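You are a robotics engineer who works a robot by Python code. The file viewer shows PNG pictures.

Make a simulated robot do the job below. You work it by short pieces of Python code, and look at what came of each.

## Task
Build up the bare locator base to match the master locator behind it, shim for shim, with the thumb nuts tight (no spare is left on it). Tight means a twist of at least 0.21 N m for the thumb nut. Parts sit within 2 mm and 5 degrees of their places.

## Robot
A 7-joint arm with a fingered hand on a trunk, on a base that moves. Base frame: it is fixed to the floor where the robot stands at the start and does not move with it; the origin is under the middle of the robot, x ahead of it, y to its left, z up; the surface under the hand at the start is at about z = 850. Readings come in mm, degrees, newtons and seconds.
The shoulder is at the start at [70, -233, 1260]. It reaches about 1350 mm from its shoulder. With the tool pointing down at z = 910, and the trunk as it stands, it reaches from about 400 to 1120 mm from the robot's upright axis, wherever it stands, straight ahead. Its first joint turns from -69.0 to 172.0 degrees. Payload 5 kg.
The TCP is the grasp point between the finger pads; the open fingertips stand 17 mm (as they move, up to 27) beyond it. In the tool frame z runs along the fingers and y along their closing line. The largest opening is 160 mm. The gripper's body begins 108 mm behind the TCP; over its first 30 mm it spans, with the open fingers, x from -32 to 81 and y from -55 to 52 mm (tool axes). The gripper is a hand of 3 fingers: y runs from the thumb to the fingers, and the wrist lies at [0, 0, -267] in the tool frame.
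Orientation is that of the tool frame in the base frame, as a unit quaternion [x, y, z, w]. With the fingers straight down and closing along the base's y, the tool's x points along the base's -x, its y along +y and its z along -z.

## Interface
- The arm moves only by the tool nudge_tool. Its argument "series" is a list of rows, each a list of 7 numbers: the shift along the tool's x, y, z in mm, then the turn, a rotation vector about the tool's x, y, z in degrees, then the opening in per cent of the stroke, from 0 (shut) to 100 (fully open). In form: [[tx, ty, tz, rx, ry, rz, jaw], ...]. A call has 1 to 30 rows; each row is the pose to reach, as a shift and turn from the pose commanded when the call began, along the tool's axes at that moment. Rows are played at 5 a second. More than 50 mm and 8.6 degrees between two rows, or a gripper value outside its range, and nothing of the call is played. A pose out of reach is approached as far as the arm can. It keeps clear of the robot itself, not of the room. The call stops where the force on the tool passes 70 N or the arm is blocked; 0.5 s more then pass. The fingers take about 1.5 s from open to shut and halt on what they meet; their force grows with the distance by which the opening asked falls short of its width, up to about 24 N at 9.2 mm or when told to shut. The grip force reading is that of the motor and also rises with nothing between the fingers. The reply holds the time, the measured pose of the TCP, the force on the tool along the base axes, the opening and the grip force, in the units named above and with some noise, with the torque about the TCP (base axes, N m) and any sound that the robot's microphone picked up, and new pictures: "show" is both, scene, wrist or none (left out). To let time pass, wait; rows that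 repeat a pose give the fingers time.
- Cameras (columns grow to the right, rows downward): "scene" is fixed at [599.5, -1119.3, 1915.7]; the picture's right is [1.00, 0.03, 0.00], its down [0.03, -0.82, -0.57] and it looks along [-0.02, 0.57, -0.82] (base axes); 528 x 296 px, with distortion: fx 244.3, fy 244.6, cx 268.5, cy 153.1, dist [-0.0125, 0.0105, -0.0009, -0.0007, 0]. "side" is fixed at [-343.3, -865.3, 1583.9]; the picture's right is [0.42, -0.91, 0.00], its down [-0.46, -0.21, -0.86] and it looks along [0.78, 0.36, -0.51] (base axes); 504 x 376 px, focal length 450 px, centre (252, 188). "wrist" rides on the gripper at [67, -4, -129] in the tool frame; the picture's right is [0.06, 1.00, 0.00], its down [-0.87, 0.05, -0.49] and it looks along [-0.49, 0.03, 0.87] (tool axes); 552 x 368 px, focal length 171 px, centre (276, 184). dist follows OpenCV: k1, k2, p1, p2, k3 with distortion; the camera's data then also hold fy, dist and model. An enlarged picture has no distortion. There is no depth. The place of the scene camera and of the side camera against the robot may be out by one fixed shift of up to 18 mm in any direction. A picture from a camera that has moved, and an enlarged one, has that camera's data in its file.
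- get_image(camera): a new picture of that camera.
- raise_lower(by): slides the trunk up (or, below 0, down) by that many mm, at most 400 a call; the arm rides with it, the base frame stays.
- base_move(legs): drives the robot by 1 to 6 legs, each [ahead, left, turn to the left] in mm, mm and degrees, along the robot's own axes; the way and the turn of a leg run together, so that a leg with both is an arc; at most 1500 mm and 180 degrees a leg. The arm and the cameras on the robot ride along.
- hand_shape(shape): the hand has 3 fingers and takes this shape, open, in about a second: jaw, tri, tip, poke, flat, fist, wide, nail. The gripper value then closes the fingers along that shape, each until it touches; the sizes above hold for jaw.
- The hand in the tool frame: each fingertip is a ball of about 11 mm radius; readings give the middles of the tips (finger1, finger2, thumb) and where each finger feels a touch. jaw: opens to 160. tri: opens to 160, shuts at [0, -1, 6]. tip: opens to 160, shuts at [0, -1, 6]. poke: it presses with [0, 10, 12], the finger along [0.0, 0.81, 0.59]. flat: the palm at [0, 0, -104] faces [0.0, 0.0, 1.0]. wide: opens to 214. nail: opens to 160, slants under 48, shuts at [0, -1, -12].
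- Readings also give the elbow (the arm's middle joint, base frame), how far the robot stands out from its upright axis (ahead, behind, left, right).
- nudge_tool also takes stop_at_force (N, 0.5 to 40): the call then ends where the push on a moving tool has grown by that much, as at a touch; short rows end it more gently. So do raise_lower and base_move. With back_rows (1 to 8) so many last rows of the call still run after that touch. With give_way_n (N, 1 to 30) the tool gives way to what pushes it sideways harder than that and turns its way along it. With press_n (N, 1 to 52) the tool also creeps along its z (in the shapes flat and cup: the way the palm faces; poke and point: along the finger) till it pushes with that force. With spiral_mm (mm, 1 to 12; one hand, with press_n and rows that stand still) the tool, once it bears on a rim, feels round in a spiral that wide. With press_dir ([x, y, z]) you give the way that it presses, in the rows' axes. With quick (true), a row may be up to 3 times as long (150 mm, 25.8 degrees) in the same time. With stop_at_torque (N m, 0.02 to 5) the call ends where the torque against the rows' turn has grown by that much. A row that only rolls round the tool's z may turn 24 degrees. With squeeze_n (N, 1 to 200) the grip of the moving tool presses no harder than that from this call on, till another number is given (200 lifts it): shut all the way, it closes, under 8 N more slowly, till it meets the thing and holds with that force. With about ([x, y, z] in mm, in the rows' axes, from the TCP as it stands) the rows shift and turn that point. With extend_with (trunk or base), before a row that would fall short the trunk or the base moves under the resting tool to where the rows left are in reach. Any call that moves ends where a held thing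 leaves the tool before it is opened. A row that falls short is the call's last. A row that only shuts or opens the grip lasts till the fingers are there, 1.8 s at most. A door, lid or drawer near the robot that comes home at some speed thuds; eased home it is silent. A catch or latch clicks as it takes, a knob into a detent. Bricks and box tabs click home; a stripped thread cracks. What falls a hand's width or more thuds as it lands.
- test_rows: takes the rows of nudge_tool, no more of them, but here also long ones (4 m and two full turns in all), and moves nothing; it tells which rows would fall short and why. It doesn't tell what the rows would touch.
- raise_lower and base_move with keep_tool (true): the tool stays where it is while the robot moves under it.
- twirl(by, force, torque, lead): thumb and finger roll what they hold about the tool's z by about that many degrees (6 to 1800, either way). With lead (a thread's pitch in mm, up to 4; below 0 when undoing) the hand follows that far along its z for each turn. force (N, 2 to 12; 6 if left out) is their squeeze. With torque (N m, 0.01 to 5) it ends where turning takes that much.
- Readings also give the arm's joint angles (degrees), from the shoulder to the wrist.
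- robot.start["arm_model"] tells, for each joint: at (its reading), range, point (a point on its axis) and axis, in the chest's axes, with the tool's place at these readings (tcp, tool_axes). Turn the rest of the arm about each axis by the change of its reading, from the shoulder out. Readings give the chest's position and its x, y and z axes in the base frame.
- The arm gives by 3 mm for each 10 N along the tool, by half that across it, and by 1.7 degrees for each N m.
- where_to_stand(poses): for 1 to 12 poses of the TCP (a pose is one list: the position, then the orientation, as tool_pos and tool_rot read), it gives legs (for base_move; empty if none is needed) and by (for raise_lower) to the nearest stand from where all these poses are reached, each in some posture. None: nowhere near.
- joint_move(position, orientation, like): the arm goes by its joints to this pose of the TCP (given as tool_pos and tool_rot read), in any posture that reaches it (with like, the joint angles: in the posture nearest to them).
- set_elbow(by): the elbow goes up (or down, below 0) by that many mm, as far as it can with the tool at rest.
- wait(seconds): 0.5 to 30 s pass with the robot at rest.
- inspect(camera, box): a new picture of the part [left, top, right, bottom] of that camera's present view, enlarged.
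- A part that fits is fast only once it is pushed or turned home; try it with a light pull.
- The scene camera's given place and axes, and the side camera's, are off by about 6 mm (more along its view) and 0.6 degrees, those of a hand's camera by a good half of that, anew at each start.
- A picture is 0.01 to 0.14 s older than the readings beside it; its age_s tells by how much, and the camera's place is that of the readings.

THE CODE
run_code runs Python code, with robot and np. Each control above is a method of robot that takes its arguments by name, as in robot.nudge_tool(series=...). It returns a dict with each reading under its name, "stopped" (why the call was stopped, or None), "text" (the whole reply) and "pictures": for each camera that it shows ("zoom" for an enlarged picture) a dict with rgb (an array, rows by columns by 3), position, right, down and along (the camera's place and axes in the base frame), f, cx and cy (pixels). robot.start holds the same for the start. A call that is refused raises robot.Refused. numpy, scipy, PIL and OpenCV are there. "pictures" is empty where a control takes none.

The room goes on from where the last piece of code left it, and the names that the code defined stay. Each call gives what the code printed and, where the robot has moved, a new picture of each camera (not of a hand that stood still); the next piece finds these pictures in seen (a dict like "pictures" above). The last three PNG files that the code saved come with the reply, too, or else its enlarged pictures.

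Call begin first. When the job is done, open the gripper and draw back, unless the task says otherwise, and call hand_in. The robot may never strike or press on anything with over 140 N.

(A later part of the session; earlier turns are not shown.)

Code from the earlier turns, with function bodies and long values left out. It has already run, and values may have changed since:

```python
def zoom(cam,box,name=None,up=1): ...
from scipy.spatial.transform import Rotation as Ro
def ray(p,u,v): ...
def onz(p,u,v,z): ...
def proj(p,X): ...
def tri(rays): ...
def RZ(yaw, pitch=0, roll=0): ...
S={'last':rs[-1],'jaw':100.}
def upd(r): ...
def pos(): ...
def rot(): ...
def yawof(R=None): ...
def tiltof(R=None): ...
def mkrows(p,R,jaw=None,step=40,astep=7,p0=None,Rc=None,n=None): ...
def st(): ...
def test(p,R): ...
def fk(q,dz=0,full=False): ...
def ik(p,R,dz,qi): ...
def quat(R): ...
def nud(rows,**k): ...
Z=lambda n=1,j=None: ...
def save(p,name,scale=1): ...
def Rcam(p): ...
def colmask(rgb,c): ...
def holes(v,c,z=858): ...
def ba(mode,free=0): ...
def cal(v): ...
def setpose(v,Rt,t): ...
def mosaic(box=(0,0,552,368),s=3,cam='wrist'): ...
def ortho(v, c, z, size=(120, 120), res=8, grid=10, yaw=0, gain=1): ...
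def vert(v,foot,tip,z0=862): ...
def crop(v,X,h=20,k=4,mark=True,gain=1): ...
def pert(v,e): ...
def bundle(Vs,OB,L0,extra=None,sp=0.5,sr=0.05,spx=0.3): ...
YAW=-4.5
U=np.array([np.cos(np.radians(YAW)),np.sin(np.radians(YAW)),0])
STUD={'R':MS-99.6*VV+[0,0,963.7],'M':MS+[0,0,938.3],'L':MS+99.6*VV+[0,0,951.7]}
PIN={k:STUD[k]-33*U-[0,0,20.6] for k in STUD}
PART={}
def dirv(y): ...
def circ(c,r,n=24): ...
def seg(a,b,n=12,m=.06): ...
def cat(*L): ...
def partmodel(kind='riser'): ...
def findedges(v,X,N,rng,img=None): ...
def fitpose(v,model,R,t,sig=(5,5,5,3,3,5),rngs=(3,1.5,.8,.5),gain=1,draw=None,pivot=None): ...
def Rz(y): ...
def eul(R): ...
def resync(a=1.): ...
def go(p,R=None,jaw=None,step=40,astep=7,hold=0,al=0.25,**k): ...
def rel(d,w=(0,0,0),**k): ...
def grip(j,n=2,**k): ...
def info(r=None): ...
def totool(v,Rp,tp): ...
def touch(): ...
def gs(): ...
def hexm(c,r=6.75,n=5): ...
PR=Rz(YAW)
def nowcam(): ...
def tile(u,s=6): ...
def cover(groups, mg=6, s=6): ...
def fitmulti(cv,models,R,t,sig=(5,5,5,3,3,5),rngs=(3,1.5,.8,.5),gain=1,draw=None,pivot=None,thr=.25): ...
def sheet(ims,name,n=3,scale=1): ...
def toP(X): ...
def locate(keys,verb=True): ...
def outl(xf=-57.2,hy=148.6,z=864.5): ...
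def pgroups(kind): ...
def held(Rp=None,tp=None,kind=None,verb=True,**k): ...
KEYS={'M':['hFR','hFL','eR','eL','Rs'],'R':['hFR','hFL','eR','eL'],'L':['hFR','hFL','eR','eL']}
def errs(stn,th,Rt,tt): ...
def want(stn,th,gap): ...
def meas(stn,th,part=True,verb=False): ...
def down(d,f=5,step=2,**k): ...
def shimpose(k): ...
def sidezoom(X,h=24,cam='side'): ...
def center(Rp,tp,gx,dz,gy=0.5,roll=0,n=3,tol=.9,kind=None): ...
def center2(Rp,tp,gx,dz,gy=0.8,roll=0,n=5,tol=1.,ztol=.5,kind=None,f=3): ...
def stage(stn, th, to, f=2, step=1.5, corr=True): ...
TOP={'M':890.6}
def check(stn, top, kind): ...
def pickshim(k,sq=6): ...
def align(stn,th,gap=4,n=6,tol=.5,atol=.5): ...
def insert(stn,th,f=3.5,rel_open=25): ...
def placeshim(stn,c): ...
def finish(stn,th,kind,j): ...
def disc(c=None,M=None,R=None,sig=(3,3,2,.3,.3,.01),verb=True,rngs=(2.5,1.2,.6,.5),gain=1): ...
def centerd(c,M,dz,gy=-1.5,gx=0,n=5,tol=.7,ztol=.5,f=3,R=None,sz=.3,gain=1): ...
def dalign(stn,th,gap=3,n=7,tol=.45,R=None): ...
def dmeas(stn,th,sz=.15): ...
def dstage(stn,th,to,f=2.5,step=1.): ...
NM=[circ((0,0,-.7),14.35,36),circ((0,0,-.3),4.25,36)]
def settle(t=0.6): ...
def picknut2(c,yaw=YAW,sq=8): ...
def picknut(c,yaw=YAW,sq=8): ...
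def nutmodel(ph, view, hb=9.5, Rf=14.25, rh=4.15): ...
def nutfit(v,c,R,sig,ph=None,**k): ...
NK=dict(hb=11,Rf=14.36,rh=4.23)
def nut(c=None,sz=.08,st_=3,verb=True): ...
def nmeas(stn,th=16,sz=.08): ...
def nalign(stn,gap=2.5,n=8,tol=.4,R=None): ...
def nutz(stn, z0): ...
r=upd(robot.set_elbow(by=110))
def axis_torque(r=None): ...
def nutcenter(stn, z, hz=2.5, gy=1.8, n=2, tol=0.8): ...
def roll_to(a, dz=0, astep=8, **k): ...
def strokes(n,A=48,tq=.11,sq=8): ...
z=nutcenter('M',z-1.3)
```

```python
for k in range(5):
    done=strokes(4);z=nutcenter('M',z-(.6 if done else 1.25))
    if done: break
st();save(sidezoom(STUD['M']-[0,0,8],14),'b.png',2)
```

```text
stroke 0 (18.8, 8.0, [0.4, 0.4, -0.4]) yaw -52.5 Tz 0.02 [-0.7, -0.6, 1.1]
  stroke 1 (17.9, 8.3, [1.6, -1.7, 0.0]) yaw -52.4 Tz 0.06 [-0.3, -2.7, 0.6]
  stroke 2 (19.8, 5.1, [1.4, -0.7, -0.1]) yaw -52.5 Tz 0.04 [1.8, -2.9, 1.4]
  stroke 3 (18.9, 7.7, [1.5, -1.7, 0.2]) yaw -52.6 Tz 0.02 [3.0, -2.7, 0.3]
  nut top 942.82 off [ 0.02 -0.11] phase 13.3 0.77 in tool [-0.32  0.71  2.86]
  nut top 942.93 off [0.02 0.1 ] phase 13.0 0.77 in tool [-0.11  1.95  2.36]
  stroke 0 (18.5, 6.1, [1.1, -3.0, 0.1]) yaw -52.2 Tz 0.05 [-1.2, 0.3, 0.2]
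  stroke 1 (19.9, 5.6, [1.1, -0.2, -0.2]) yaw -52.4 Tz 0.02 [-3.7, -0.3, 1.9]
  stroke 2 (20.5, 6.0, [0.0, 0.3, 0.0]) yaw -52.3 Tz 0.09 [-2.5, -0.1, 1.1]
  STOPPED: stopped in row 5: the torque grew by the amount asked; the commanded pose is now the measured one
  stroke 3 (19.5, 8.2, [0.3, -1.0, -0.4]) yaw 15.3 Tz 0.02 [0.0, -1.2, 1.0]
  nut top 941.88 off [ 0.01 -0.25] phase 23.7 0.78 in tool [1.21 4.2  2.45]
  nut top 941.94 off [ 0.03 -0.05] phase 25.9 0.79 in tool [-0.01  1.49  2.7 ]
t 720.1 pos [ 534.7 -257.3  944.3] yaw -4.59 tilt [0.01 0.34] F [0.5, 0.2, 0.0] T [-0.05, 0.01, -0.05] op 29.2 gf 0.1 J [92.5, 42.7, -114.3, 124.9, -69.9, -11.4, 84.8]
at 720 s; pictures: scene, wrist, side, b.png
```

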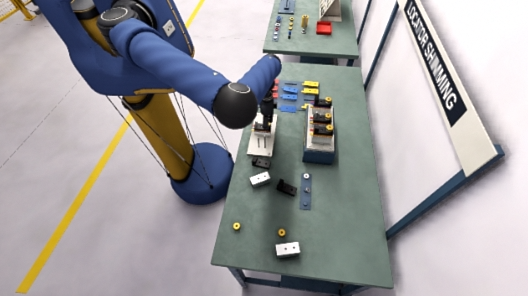

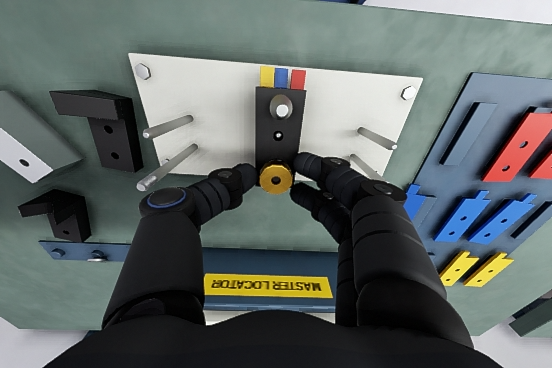

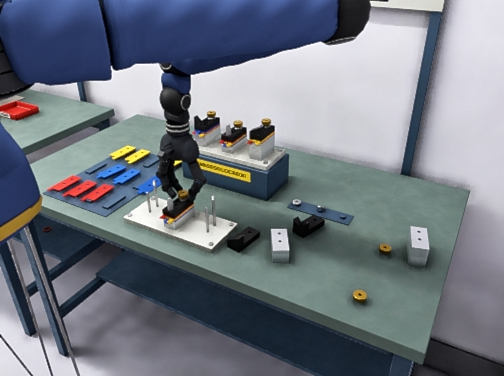

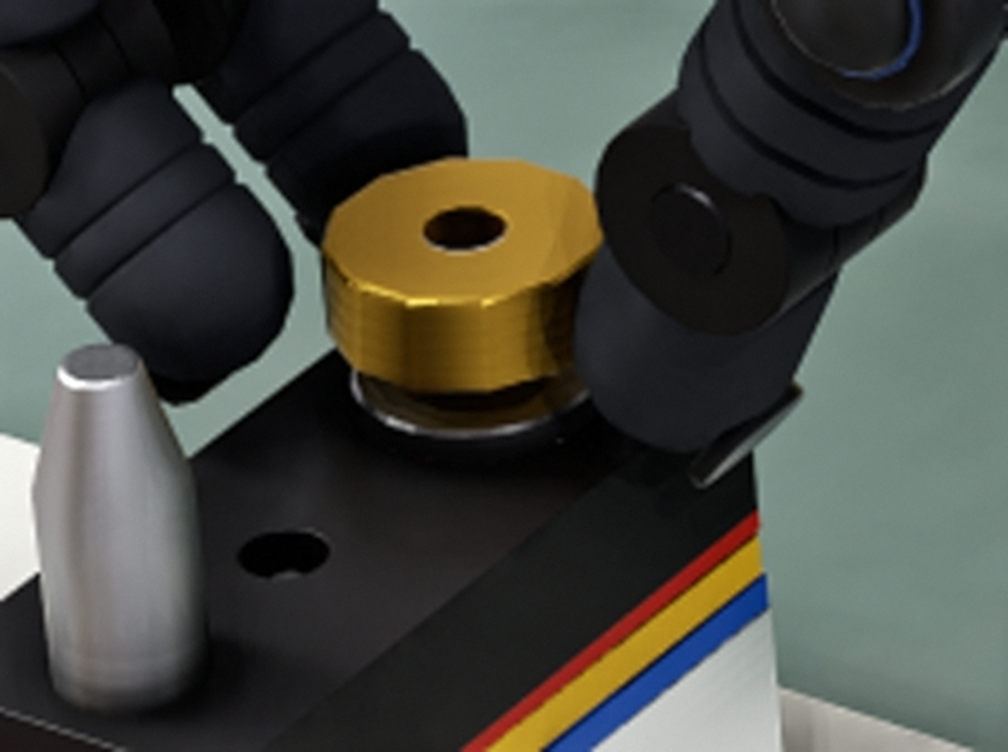

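```python
def tq(n=4):
    T=[]
    for i in range(n):
        r=nud(Z(1));T.append(axis_torque(r))
    return np.mean(T)
def tighten(a0=-40,a1=46,da=6,goal=.33,sq=16):
    grip(19,1);roll_to(a0);t0=tq();grip(0,3,squeeze_n=sq);gs();a=a0;log=[];t=0
    print('  zero %.3f gripped %.3f'%(t0,tq()))
    while a<a1:
        a+=da if t<.1 else 2
        r=roll_to(a,astep=3);t=tq(3)-t0;log.append((a,round(float(YAW-yawof()),1),round(float(t),2)))
        if t>goal: break
    print(log);gs();print(S['last']['wrist_force'],S['last']['text'].count('sound'))
    return t,a
t,a=tighten()
grip(19,1);roll_to(0);settle();z=nutcenter('M',z);sheet(S['held'],'a.png')
```

```text
grip 0 20.5 16.0 [[15.4, 19.9, 6.3], [-14.9, 20.9, 6.1], [-0.1, -20.7, 5.1]] [[11.0, 13.4, 5.6], [-9.8, 14.1, 5.9], [-0.9, -12.2, 4.8]] [0.72, -1.12, -0.04]
  zero 0.013 gripped -0.041
[(-34, -34.0, -0.0), (-28, -27.9, 0.07), (-22, -22.2, 0.13), (-20, -20.1, 0.11), (-18, -18.3, 0.12), (-16, -16.1, 0.11), (-14, -14.4, 0.13), (-12, -12.3, 0.13), (-10, -10.1, 0.12), (-8, -8.4, 0.14), (-6, -6.2, 0.13), (-4, -4.4, 0.15), (-2, -2.2, 0.15), (0, -0.0, 0.14), (2, 1.7, 0.15), (4, 3.5, 0.14), (6, 5.5, 0.15), (8, 7.8, 0.16), (10, 9.9, 0.17), (12, 11.6, 0.15), (14, 13.6, 0.15), (16, 15.5, 0.15), (18, 17.5, 0.16), (20, 19.5, 0.16), (22, 21.6, 0.16), (24, 23.5, 0.17), (26, 25.6, 0.18), (28, 27.5, 0.17), (30, 29.6, 0.21), (32, 31.6, 0.2), (34, 33.7, 0.18), (36, 35.5, 0.2), (38, 37.4, 0.19), (40, 39.5, 0.2), (42, 41.4, 0.2), (44, 43.6, 0.19), (46, 45.7, 0.2)]
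  grip 0 19.2 15.8 [[15.1, 17.0, 5.1], [-14.5, 20.1, 5.0], [-0.6, -20.8, 4.9]] [[9.2, 11.7, 5.3], [-10.0, 13.7, 5.1], [1.2, -11.3, 4.9]] [-0.13, 0.29, 0.22]
[-0.5, 0.2, 0.2] 0
  nut top 941.80 off [ 0.   -0.19] phase 24.3 0.81 in tool [-1.47  2.2   2.25]
  nut top 941.80 off [ 0.01 -0.16] phase 22.7 0.83 in tool [-0.4   2.22  2.87]
at 784 s; pictures: scene, wrist, side, a.png
```

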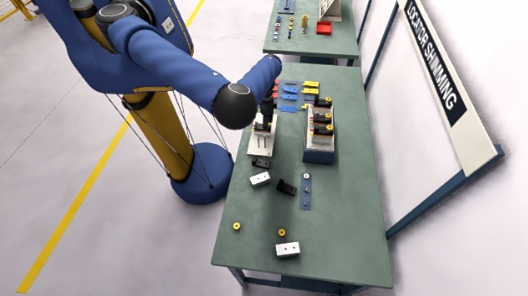

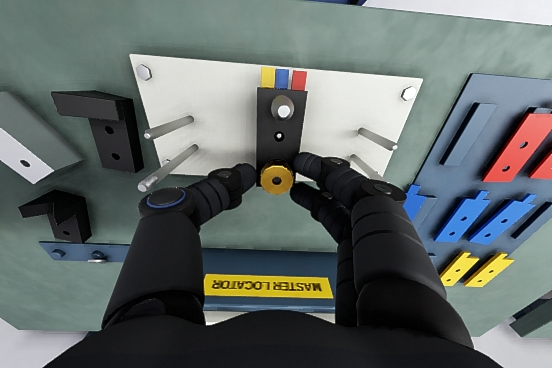

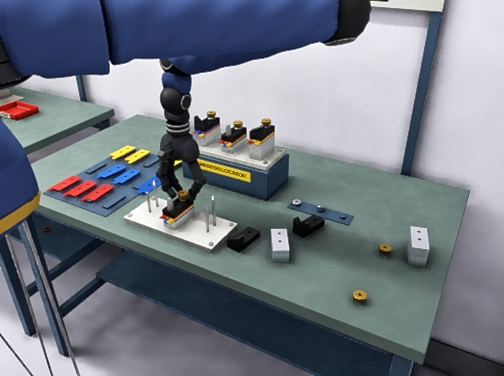

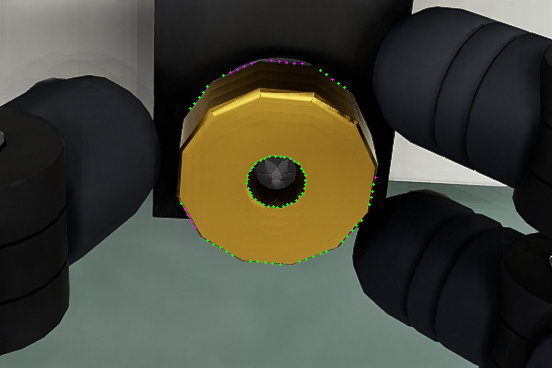

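```python
rel([0,0,30],step=8,stop_at_force=5);go([500,-256,1030],YAW,step=20);grip(60,1)
go([470,-254,1010],RZ(YAW,-38),step=20);settle();st()
c=STUD['M'].copy();c[2]=930
w=tile(proj(nowcam(),c)[0]);save(w['rgb'][::-1,::-1].copy(),'a.png',2.5)
a=sidezoom(c,14)['rgb'];b=zoom('side',[222,112,222+37.5*.9,112+28*.9])['rgb']
sheet([a,b],'b.png',2,1.6)
```

```text
clock: 790.0
tool_pos: [484.3, -254.5, 1019.6]
tool_rot: [0.041, 0.983, -0.009, 0.177]
wrist_force: [-0.2, -1.0, 0.9]
wrist_torque: [-0.02, 0.0, 0.04]
opening: 94.9
gripper_force: 0.0
shape: tip
fingertips: [[14.9, 57.3, 7.4], [-15.1, 57.8, 6.5], [-0.3, -60.2, 4.7]]
joint angles: [106.7, 33.1, -130.7, 144.2, -66.7, -35.2, 110.0]
elbow: [508.6, -575.4, 1581.8]
out of reach, approached as far as the arm can: row 4 (row 4: joint 4 at its end (1 is at the shoulder); short by 4.0 mm and 5.0 degrees)
joints allow a turn about the tool's z of: [60.0, -280.0]
trunk travel left (down, up): [-853.0, 87.0]
robot x, y, heading: [-44.1, -63.1, 0.3]
stands out: [633.0, 280.0, 280.0, 618.0]
chest position: [-34.6, -69.5, 1463.2]
chest axes: [[1.0, 0.0067, -0.004], [-0.0067, 1.0, 0.0035], [0.004, -0.0035, 1.0]]
t 790.6 pos [ 484.5 -254.4 1019.7] yaw -4.64 tilt [19.92 -1.71] F [0.2, -0.6, 0.6] T [0.0, 0.02, 0.01] op 94.9 gf 0.1 J [106.7, 33.1, -130.7, 144.1, -66.7, -35.1, 110.0]
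at 791 s; pictures: scene, wrist, side, a.png, b.png
```

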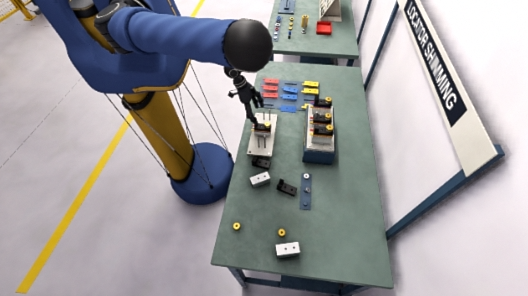

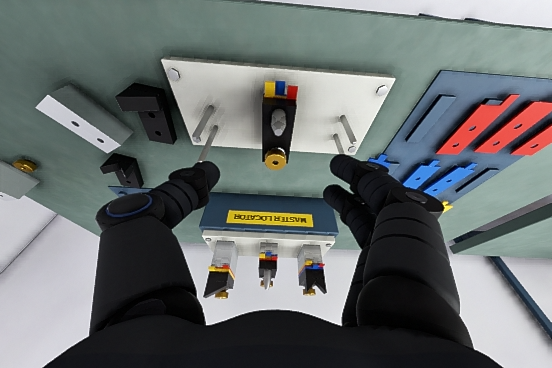

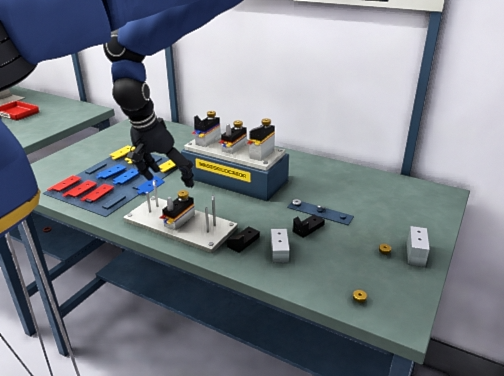

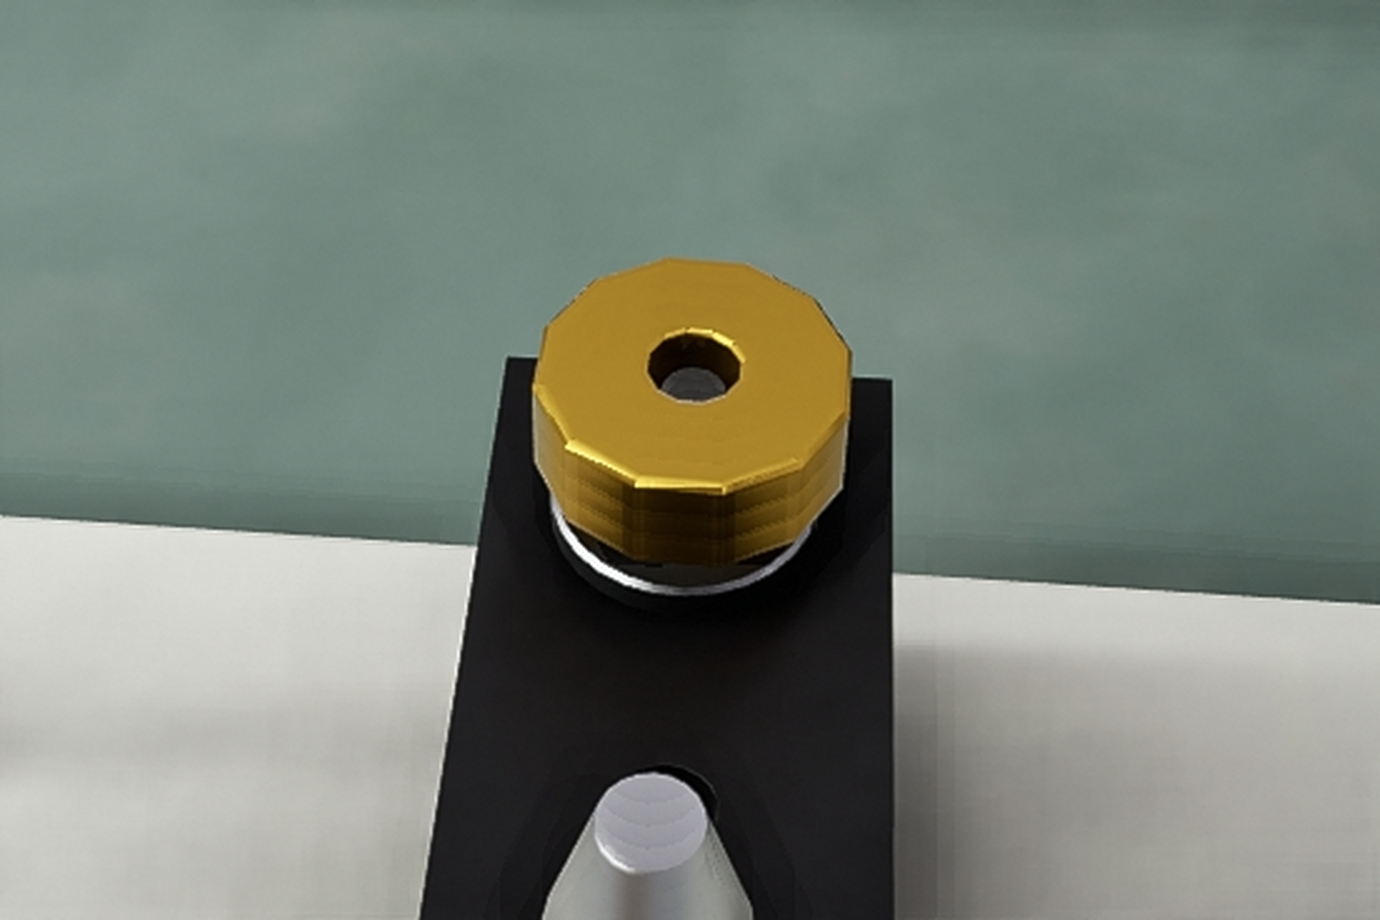

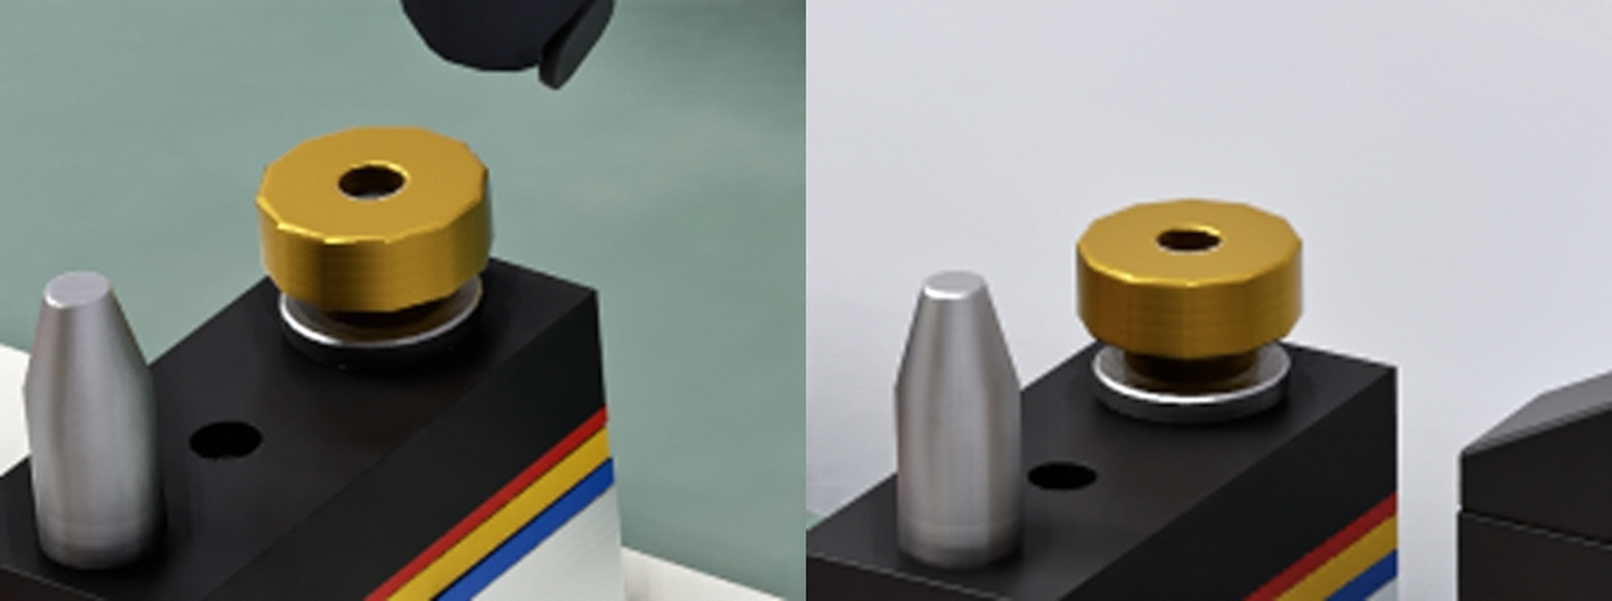

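```python
go([530,-257,1020],RZ(YAW,0,-.5),step=20);grip(21,1)
go(STUD['M']+[0,-1.8,30],RZ(YAW,0,-.5),step=15);settle();z=nutcenter('M',941.8,hz=20,n=1)
z=nutcenter('M',z,n=3)
def tighten(a0=-45,a1=46,goal=.30,sq=18):
    grip(19,1);roll_to(a0);t0=tq(5);grip(0,3,squeeze_n=sq);a=a0;log=[];t=0
    while a<a1:
        a+=8 if t<goal-.07 else 4
        r=roll_to(a,astep=3);t=tq(4)-t0;log.append((a,round(float(t),2)))
        if t>goal: 
            t=tq(8)-t0;log.append(('held',round(float(t),3)))
            if t>goal-.015: break
    print('  zero %.3f'%t0,log);gs()
    grip(19,1);print('  after release %.3f'%(tq(5)-t0));roll_to(0);settle()
    return t
for k in range(3):
    t=tighten();z=nutcenter('M',z)
    if t>.285: break
sheet(S['held'],'a.png')
```

```text
nut top 941.82 off [-0.02 -0.05] phase 24.3 0.84 in tool [-0.5   2.18 27.12]
  nut top 941.73 off [-0.01 -0.2 ] phase 24.4 0.79 in tool [ 0.46  1.38 21.41]
  nut top 941.71 off [-0.01 -0.22] phase 23.5 0.83 in tool [ 0.46  1.39 21.43]
  nut top 941.74 off [ 0.02 -0.15] phase 24.9 0.78 in tool [-0.26  1.99  5.79]
  nut top 941.75 off [ 0.01 -0.21] phase 24.0 0.84 in tool [-0.31  1.25  2.93]
  zero -0.002 [(-37, 0.23), (-29, 0.25), (-25, 0.26), (-21, 0.25), (-17, 0.26), (-13, 0.25), (-9, 0.28), (-5, 0.29), (-1, 0.32), ('held', 0.309)]
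  grip 0 18.0 18.5 [[15.4, 17.0, 6.5], [-15.2, 18.3, 6.0], [-0.4, -22.7, 4.2]] [[9.3, 12.3, 6.4], [-11.6, 10.9, 6.1], [2.2, -13.2, 4.1]] [2.76, 0.32, -2.75]
  after release 0.008
  nut top 941.69 off [ 0.01 -0.19] phase 18.3 0.78 in tool [-1.14  1.35  4.15]
  nut top 941.72 off [-0.    0.02] phase 19.9 0.78 in tool [0.83 1.32 3.35]
  nut top 941.66 off [ 0.02 -0.28] phase 15.5 0.8 in tool [0.03 2.67 2.06]
at 832 s; pictures: scene, wrist, side, a.png
```

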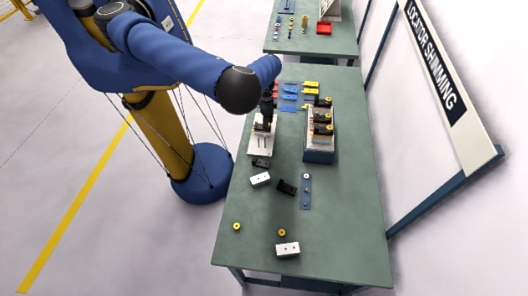

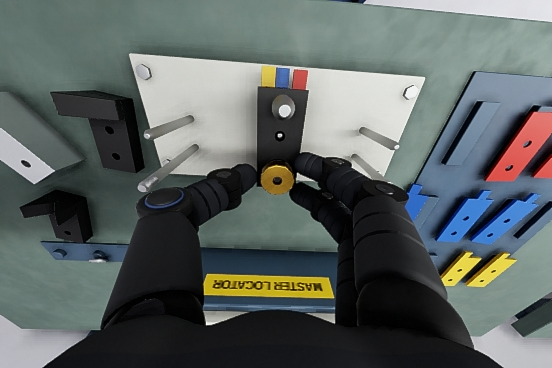

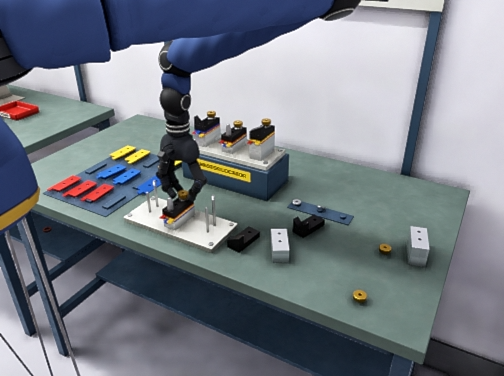

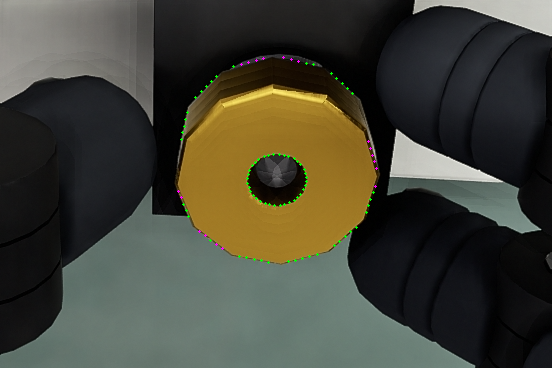

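```python
rel([0,0,30],step=8,stop_at_force=5);go([520,-256,1030],YAW,step=20)
upd(robot.hand_shape(shape='jaw'));grip(33,2,squeeze_n=200);resync()
def tipcheck(stn):
    Rt,tt,inf,cv=locate(KEYS[stn]);out=[]
    for X,rr in ((STUD[stn],2.95),(PIN[stn],1.75)):
        w=setpose(tile(proj(nowcam(),X)[0]),Rt,tt);M=circ((0,0,0),rr,24)
        _,c,inf=fitmulti([(w,0,np.arange(24))],[M],np.eye(3),X,sig=(2,2,.01,.01,.01,.01),rngs=(1.2,.7,.5));out.append(ortho(w,X,X[2],size=(14,14),res=16,grid=2,yaw=YAW));print('  ',stn,PR.T@(c-X),inf['inl'])
    return out
ims=[]
for stn in 'LR':
    p=PIN[stn]+8*U
    go([p[0],p[1],1030],YAW,step=30)
    for dz in (45,25):
        go([p[0],p[1],STUD[stn][2]+dz],YAW,step=15);settle();ims+=tipcheck(stn)
    go([p[0],p[1],1030],YAW,step=30)
sheet(ims,'a.png',4)
```

```text
loc [-0.19 -0.27  0.48] vs tool [ 0.05 -0.65  0.92] [-0.05  0.02 -0.03] {'eR': (26, -0.01), 'eL': (26, 0.01), 'hFR': (21, -0.06), 'hFL': (20, 0.15)} 0.082
   L [0.35 0.   0.  ] 1.0
   L [-0.18  0.28 -0.  ] 0.92
  loc [ 0.17 -0.11  0.45] vs tool [-0.14 -0.94  1.02] [-0.06  0.02 -0.02] {'eR': (26, -0.02), 'eL': (26, 0.02), 'hFR': (20, -0.14), 'hFL': (20, 0.14)} 0.093
   L [ 0.42 -0.02  0.  ] 1.0
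   L [-0.12  0.29 -0.  ] 0.92
  loc [0.72 0.21 1.61] vs tool [0.2  0.58 1.7 ] [ 0.   -0.01  0.  ] {'eR': (26, -0.01), 'eL': (26, -0.02), 'hFR': (30, 0.13), 'hFL': (19, 0.15)} 0.104
   R [0.44 0.05 0.  ] 1.0
   R [-0.04  0.35 -0.  ] 0.88
  loc [0.8  0.71 0.14] vs tool [0.08 0.39 0.62] [ 0.01  0.   -0.04] {'eR': (26, -0.01), 'eL': (26, 0.01), 'hFR': (23, 0.12), 'hFL': (18, 0.06)} 0.081
   R [0.63 0.21 0.  ] 1.0
   R [0.57 0.01 0.  ] 0.67
at 851 s; pictures: scene, wrist, side, a.png
```

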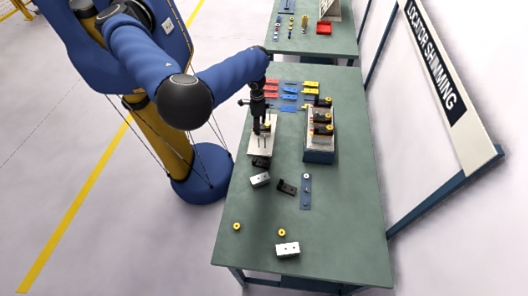

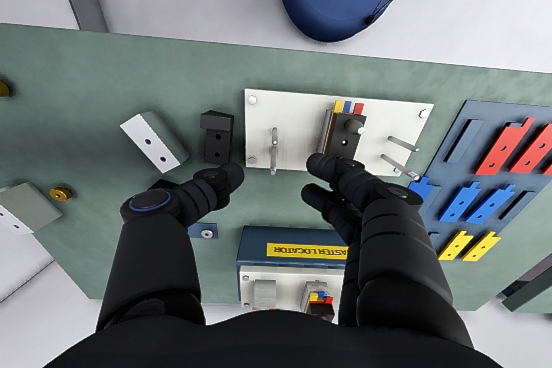

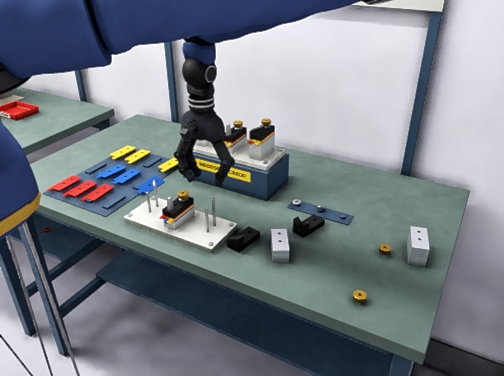

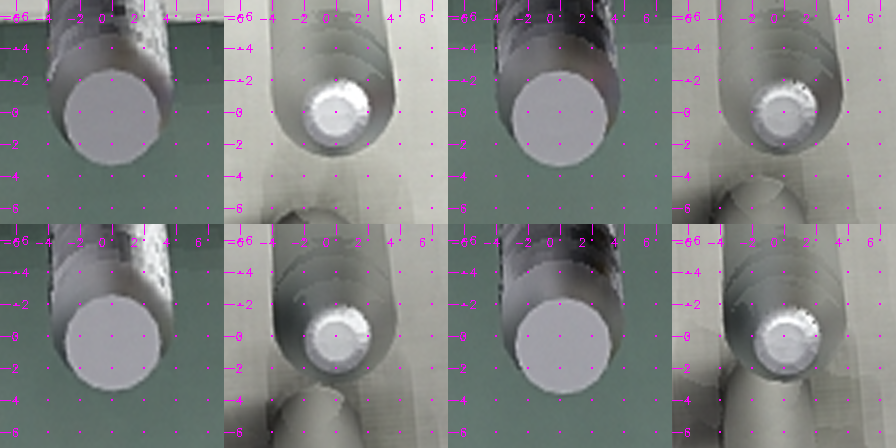

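```python
for k in 'LR': STUD[k]=STUD[k]+.35*U;PIN[k]=PIN[k]+.35*U
def pickriser(n,gx,dz,hi=30):
    a,y=PART[n];G=a+gx*dirv(y)
    go([G[0],G[1],1030],y,step=35);go([G[0],G[1],a[2]+hi+10],y,step=20);settle()
    v,Rp,tp,inf=center2(Rz(y),a,gx,22,gy=.5,kind='riser',n=3,ztol=1.5)
    r=down(22-dz,f=4,step=3);settle();v,Rp,tp,inf=held(Rp,tp)
    if inf['inl']<.7 or r['stopped']: gs();return False
    for j in [27,23,19,14]: grip(j,1,squeeze_n=200)
    gs();v,Rp,tp,inf=held()
    r=rel([0,0,12],step=4);settle(1);gs();v,Rp,tp,inf=held();S['wt']=-S['last']['mean force'][2]
    return inf['inl']>.7
ok=pickriser('rM',4.5,-2);print(ok);save(sidezoom(pos(),30),'b.png',2)
```

```text
part [ 504.88 -556.3   888.18] [25.41 -0.1   0.01] in tool [ 5.2   1.39 40.48] [ 0.03 -0.14 -0.22] 0.99 0.091
  part [ 505.17 -556.43  887.25] [25.29 -0.07 -0.06] in tool [ 3.16  0.22 22.62] [ 0.03 -0.32  0.24] 1.0 0.092
  part [ 505.33 -555.92  887.79] [25.33 -0.15 -0.06] in tool [ 3.15 -0.89 -2.06] [ 0.02 -0.33  0.24] 0.99 0.091
  grip 14 36.5 24.2 [[14.1, 26.8, 5.6], [-14.9, 26.4, 6.1], [-0.6, -28.5, 3.9]] [[15.1, 20.1, 5.9], [-15.0, 19.4, 6.4], [0.3, -20.6, 3.4]] [0.86, -0.95, -0.01]
  part [ 505.25 -555.63  887.74] [25.29 -0.14 -0.08] in tool [ 3.16 -0.41 -2.21] [-0.01 -0.32  0.2 ] 0.99 0.093
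  grip 14 35.8 24.0 [[15.2, 28.0, 6.2], [-15.2, 27.7, 6.1], [-0.6, -28.5, 3.9]] [[15.3, 19.9, 6.2], [-15.3, 20.3, 5.8], [-0.5, -20.2, 3.6]] [-0.05, -0.02, -3.63]
  part [ 505.65 -555.71  899.2 ] [25.23  0.26 -0.53] in tool [ 3.11  0.1  -1.98] [-0.02  0.   -0.3 ] 1.0 0.091
True
at 866 s; pictures: scene, wrist, side, b.png
```

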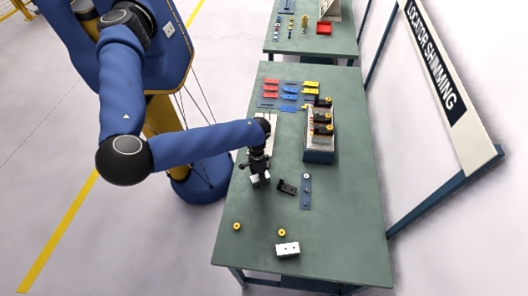

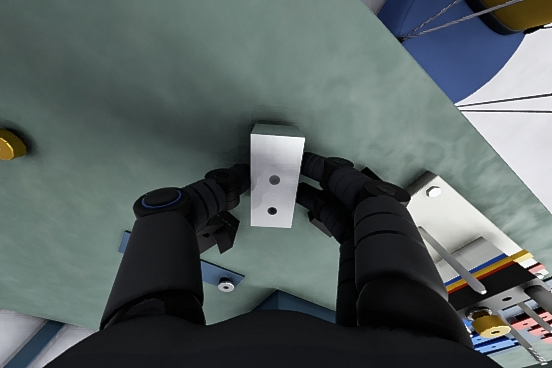

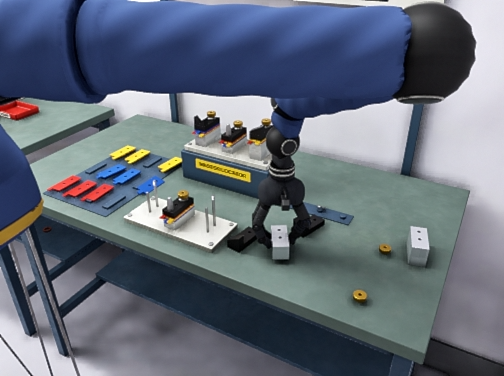

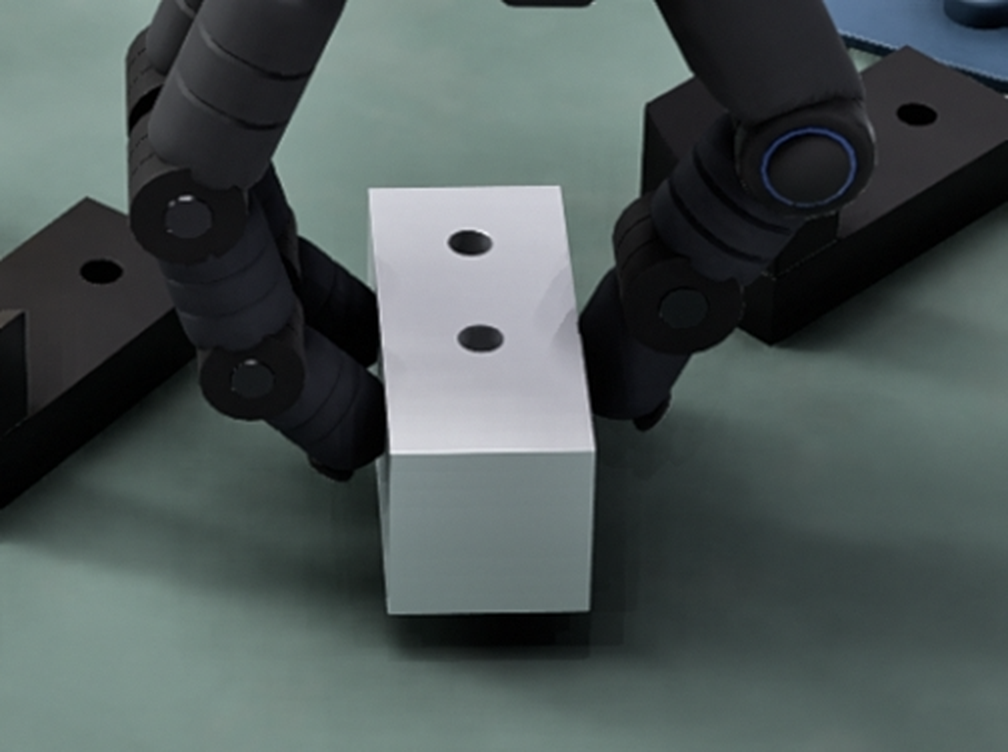

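```python
TOP['L']=866.7;TOP['R']=866.7
def placeblock(stn,th,kind,f=4.5,j=31,zc=1045,st_=25):
    rel([0,0,20],step=7);p=pos();go([p[0],p[1],zc],step=st_)
    p,R=want(stn,th,12);go([p[0],p[1],zc],YAW,step=st_,astep=4);gs();v,Rp,tp,inf=held()
    if inf['inl']<.6: print('lost?');return False
    p,R=want(stn,th,10);go(p,R,step=12);settle()
    if not align(stn,th,gap=3.5): print('not aligned');return False
    if not insert(stn,th,f=f): print('not inserted');return False
    return finish(stn,th,kind,j)
print(placeblock('L',38,'riser'),TOP);save(sidezoom(PIN['L']-[0,0,15],30),'b.png',2)
```

```text
grip 14 36.0 24.2 [[15.2, 28.0, 6.2], [-15.2, 27.7, 6.1], [-0.6, -28.5, 3.9]] [[15.4, 19.8, 6.2], [-14.9, 20.4, 6.0], [-0.2, -20.4, 3.7]] [-0.7, -0.4, -4.1]
  part [ 509.99 -154.33 1045.36] [-4.4   0.21 -0.81] in tool [ 2.81  0.14 -1.62] [-0.01  0.   -0.52] 0.96 0.091
  stud err [ 0.14 -1.18  8.64] pin err [ 0.14 -1.15 29.16] ang [-0.06 -0.14  0.04] | loc [-0.2  -1.15  0.48] 85 F [-0.06, 0.16, -3.79]
  stud err [0.22 1.08 3.78] pin err [ 0.22  1.1  24.31] ang [-0.05 -0.13  0.03] | loc [-0.44  0.09  1.32] 91 F [0.15, 0.01, -3.23]
  stud err [ 0.28 -0.25  3.54] pin err [ 0.28 -0.15 24.1 ] ang [-0.16 -0.07  0.36] | loc [ 0.37 -0.38  0.97] 90 F [0.26, -0.3, -3.95]
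  stud err [ 0.3  -0.13 -5.56] pin err [ 0.3  -0.06 15.02] ang [-0.12 -0.02  0.36] | loc [-0.58 -0.68  1.5 ] 85 F [-0.09, 0.19, -3.36]
  stud err [ -0.02  -0.13 -16.94] pin err [-0.02 -0.06  3.65] ang [-0.11 -0.02  0.41] | loc [-0.21 -2.37 -0.05] 86 F [-0.18, -0.26, -3.52]
  stud err [  0.22   0.11 -29.39] pin err [ 0.22  0.18 -8.79] ang [-0.12  0.    0.46] | loc [-0.34 -0.68  1.91] 82 F [-0.22, 0.07, -3.35]
  stud err [  0.3   -0.27 -49.98] pin err [  0.3   -0.27 -29.26] ang [0.   0.2  0.35] | loc [ 0.84 -0.59  0.68] 87 F [0.02, 0.45, -3.87]
  stud err [ -0.38   0.01 -80.5 ] pin err [ -0.37  -0.02 -59.64] ang [0.05 0.45 0.51] | loc [ 0.   -0.44  0.74] 60 F [0.1, -0.15, -3.9]
  STOPPED: stopped in row 7: the force on the tool changed by as much as was asked; the commanded pose now lies on the row's line, as far along as the tool got
  stud err [  0.53  -0.02 -84.85] pin err [  0.53   0.   -64.27] ang [-0.05 -0.04  0.36] | loc [0.66 0.45 0.53] 56 F [0.08, 0.19, -2.65]
bottom 866.8511876492187 expected 866.7
  grip 14 36.2 23.9 [[15.0, 27.9, 6.8], [-15.3, 27.0, 6.2], [-0.6, -28.5, 3.9]] [[15.5, 19.4, 6.1], [-15.1, 19.2, 5.9], [-0.6, -20.7, 3.9]] [0.08, 0.19, -2.65]
  grip 31 49.6 0.1 [[15.2, 34.9, 6.7], [-14.9, 35.7, 6.3], [-0.2, -37.8, 4.6]] None [0.37, 0.15, -0.02]
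  seated: off [ 0.5  -0.09 -0.17] top z 904.53 ang [-0.23 -0.14 -0.14] 0.86
rise 37.83212532571724
True {'M': 919.5, 'L': np.float64(904.6160626628587), 'R': 866.7}
at 896 s; pictures: scene, wrist, side, b.png
```

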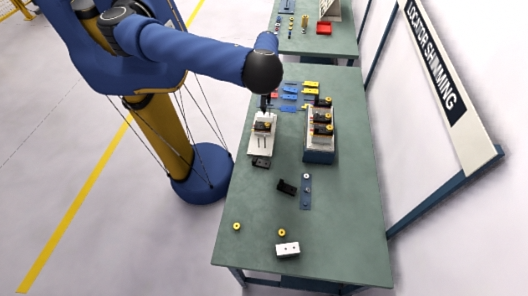

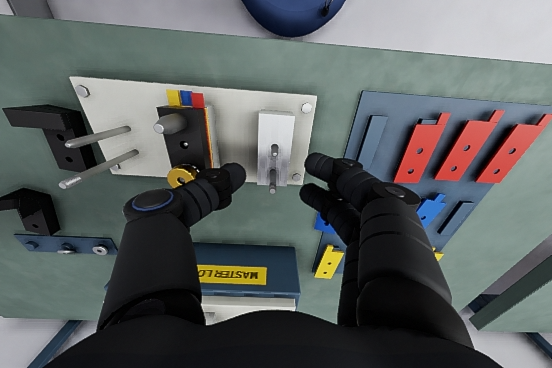

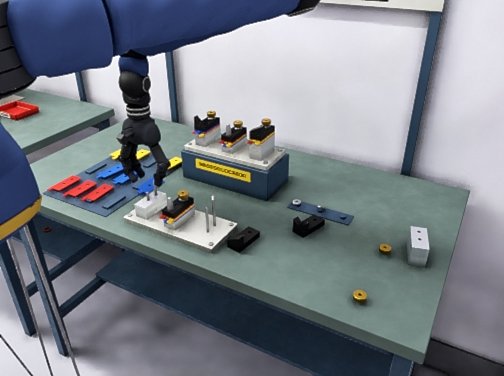

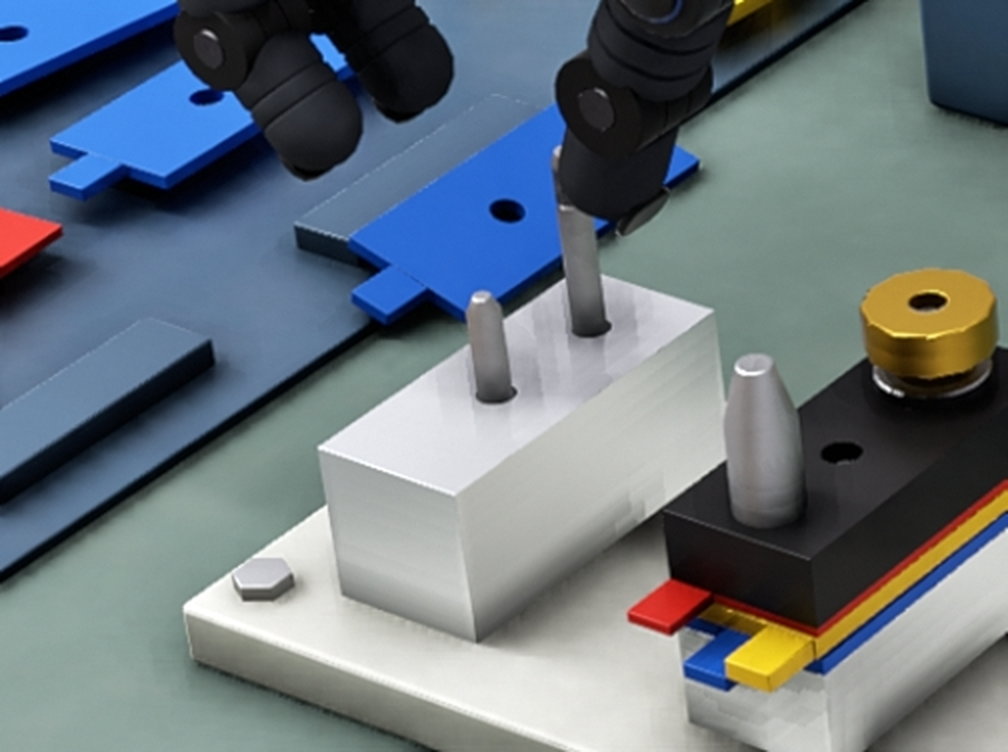

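```python
p=pos();go([p[0],p[1],1040],step=25);grip(33,1)
go([560,-500,1040],YAW,step=40)
PART['rT']=(np.array([637,-876,904.3]),10.1)
ok=pickriser('rT',7,-4);print(ok);save(sidezoom(pos(),30),'b.png',2)
```

```text
part [ 634.95 -875.75  904.6 ] [10.18 -0.09  0.02] in tool [ 9.24  1.07 40.11] [ 0.2 -0.2  0.1] 1.0 0.089
  part [ 634.78 -874.56  904.45] [10.07 -0.13 -0.05] in tool [ 6.59 -0.78 23.47] [-0.29 -0.28  0.06] 0.98 0.089
  part [ 635.59 -875.93  904.48] [10.11 -0.09 -0.01] in tool [ 6.78 -0.61 -2.18] [-0.28 -0.29  0.05] 1.0 0.095
  grip 14 36.4 23.8 [[15.6, 27.6, 6.1], [-15.4, 28.0, 5.8], [0.0, -27.5, 3.9]] [[15.5, 20.5, 5.7], [-15.7, 19.9, 6.7], [-0.6, -20.1, 4.0]] [0.25, -0.38, 0.28]
  part [ 635.36 -874.65  904.46] [10.21 -0.1  -0.02] in tool [ 6.82  0.7  -2.27] [-0.17 -0.29 -0.03] 1.0 0.091
  grip 14 36.5 23.4 [[15.6, 27.6, 6.1], [-15.4, 28.0, 5.8], [0.0, -27.5, 3.9]] [[14.7, 20.6, 6.0], [-14.9, 19.8, 6.1], [0.6, -20.1, 4.5]] [0.04, 0.33, -5.24]
  part [ 635.52 -873.96  914.93] [10.2   0.02 -0.05] in tool [ 6.81  0.62 -2.18] [-0.15 -0.16 -0.02] 1.0 0.095
True
at 917 s; pictures: scene, wrist, side, b.png
```

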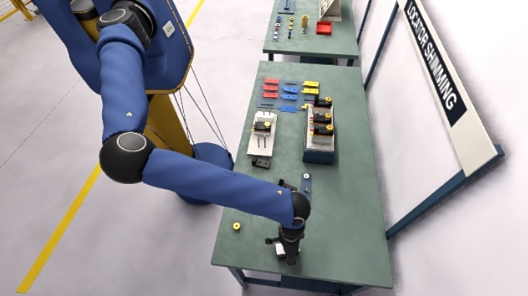

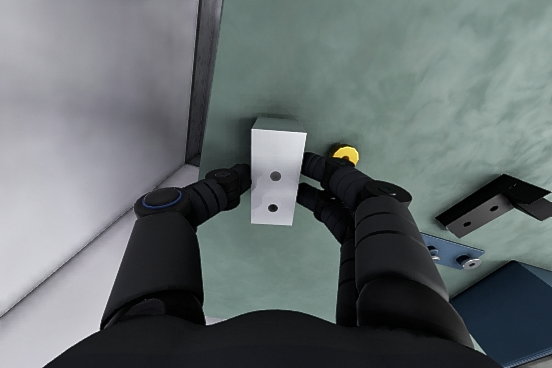

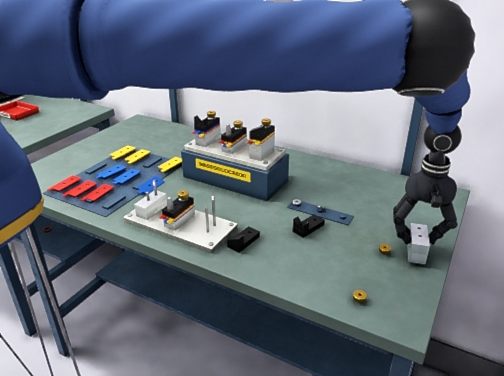

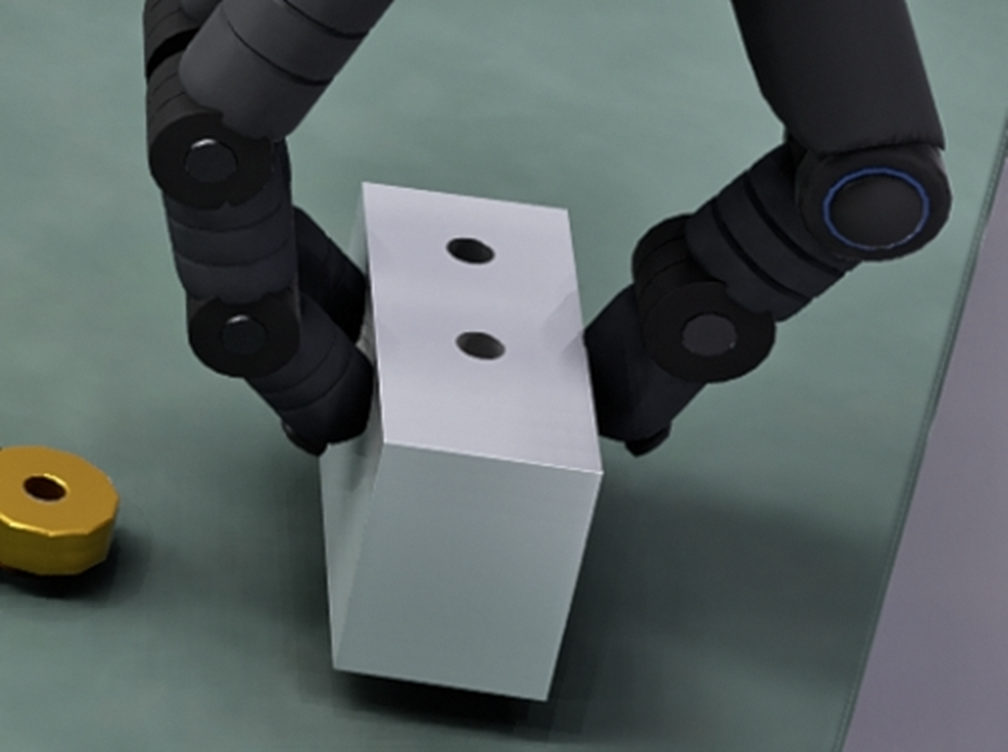

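```python
print(placeblock('R',54,'riser',f=5,zc=1055),TOP);save(sidezoom(PIN['R']-[0,0,20],32),'b.png',2)
```

```text
grip 14 36.5 23.8 [[15.6, 27.6, 6.1], [-15.4, 28.0, 5.8], [0.0, -27.5, 3.9]] [[15.0, 20.8, 5.6], [-14.8, 20.0, 6.3], [-0.2, -20.0, 3.7]] [0.2, 0.2, -5.7]
  part [ 492.93 -353.05 1056.22] [-4.38 -0.42 -0.36] in tool [ 6.42  0.73 -1.48] [-0.16 -0.37 -0.22] 0.99 0.092
  stud err [ 0.36 -0.26 10.99] pin err [ 0.36 -0.32 31.71] ang [ 0.1   0.21 -0.33] | loc [-0.34  0.63  0.91] 93 F [0.16, 0.02, -5.02]
  stud err [0.08 0.64 3.84] pin err [ 0.08  0.57 24.35] ang [ 0.13 -0.16  0.25] | loc [ 0.23 -0.88  1.08] 87 F [0.17, -0.16, -5.04]
  stud err [-0.06 -0.55  3.76] pin err [-0.06 -0.41 24.31] ang [-0.25 -0.08  0.11] | loc [ 0.03 -1.24  0.86] 88 F [0.44, -0.11, -4.94]
  stud err [-0.01  0.25  2.73] pin err [-0.01  0.38 23.25] ang [-0.22 -0.14  0.12] | loc [ 1.25 -0.19 -1.11] 88 F [0.11, 0.36, -5.26]
  stud err [ 1.29  0.67 -6.2 ] pin err [ 1.29  0.84 14.48] ang [-0.29  0.15  0.01] | loc [-0.03 -0.34  0.03] 93 F [-0.25, -0.16, -5.48]
  stud err [  0.28   0.35 -17.54] pin err [0.28 0.47 3.03] ang [-0.21 -0.04  0.07] | loc [ 0.53 -0.37  0.79] 82 F [0.12, 0.22, -5.31]
  stud err [  0.22   0.5  -27.76] pin err [ 0.23  0.59 -7.77] ang [-0.16 -1.06  0.02] | loc [ 0.29 -0.9   1.2 ] 81 F [2.03, 0.09, -5.07]
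  stud err [ -0.07  -0.44 -49.34] pin err [ -0.07  -0.32 -28.87] ang [-0.21 -0.23 -0.01] | loc [0.48 0.39 0.78] 81 F [0.65, 0.31, -5.31]
  stud err [ -0.21   0.17 -94.43] pin err [ -0.21   0.28 -73.87] ang [-0.18 -0.07  0.  ] | loc [ 0.11 -0.6   1.19] 81 F [0.62, -0.06, -5.17]
  STOPPED: stopped in row 5: the force on the tool changed by as much as was asked; the commanded pose now lies on the row's line, as far along as the tool got
  stud err [ -0.12  -0.11 -96.83] pin err [ -0.12  -0.05 -76.3 ] ang [-0.1  -0.12  0.18] | loc [-0.37  0.14  0.6 ] 82 F [-0.09, 0.26, -3.94]
bottom 866.8678916606881 expected 866.7
  grip 14 36.3 24.0 [[15.6, 27.6, 6.1], [-15.4, 28.0, 5.8], [-0.1, -29.2, 4.1]] [[15.2, 20.2, 5.8], [-14.4, 20.9, 5.9], [-0.1, -19.8, 3.9]] [-0.09, 0.26, -3.94]
  grip 31 49.6 0.1 [[14.7, 35.6, 4.9], [-14.7, 34.8, 6.4], [0.1, -36.7, 5.4]] None [0.13, 0.23, -0.4]
  seated: off [-0.24  0.12 -0.4 ] top z 920.30 ang [-0.11 -0.04 -0.11] 0.88
rise 53.59808487894304
True {'M': 919.5, 'L': np.float64(904.6160626628587), 'R': np.float64(920.4990424394716)}
at 952 s; pictures: scene, wrist, side, b.png
```

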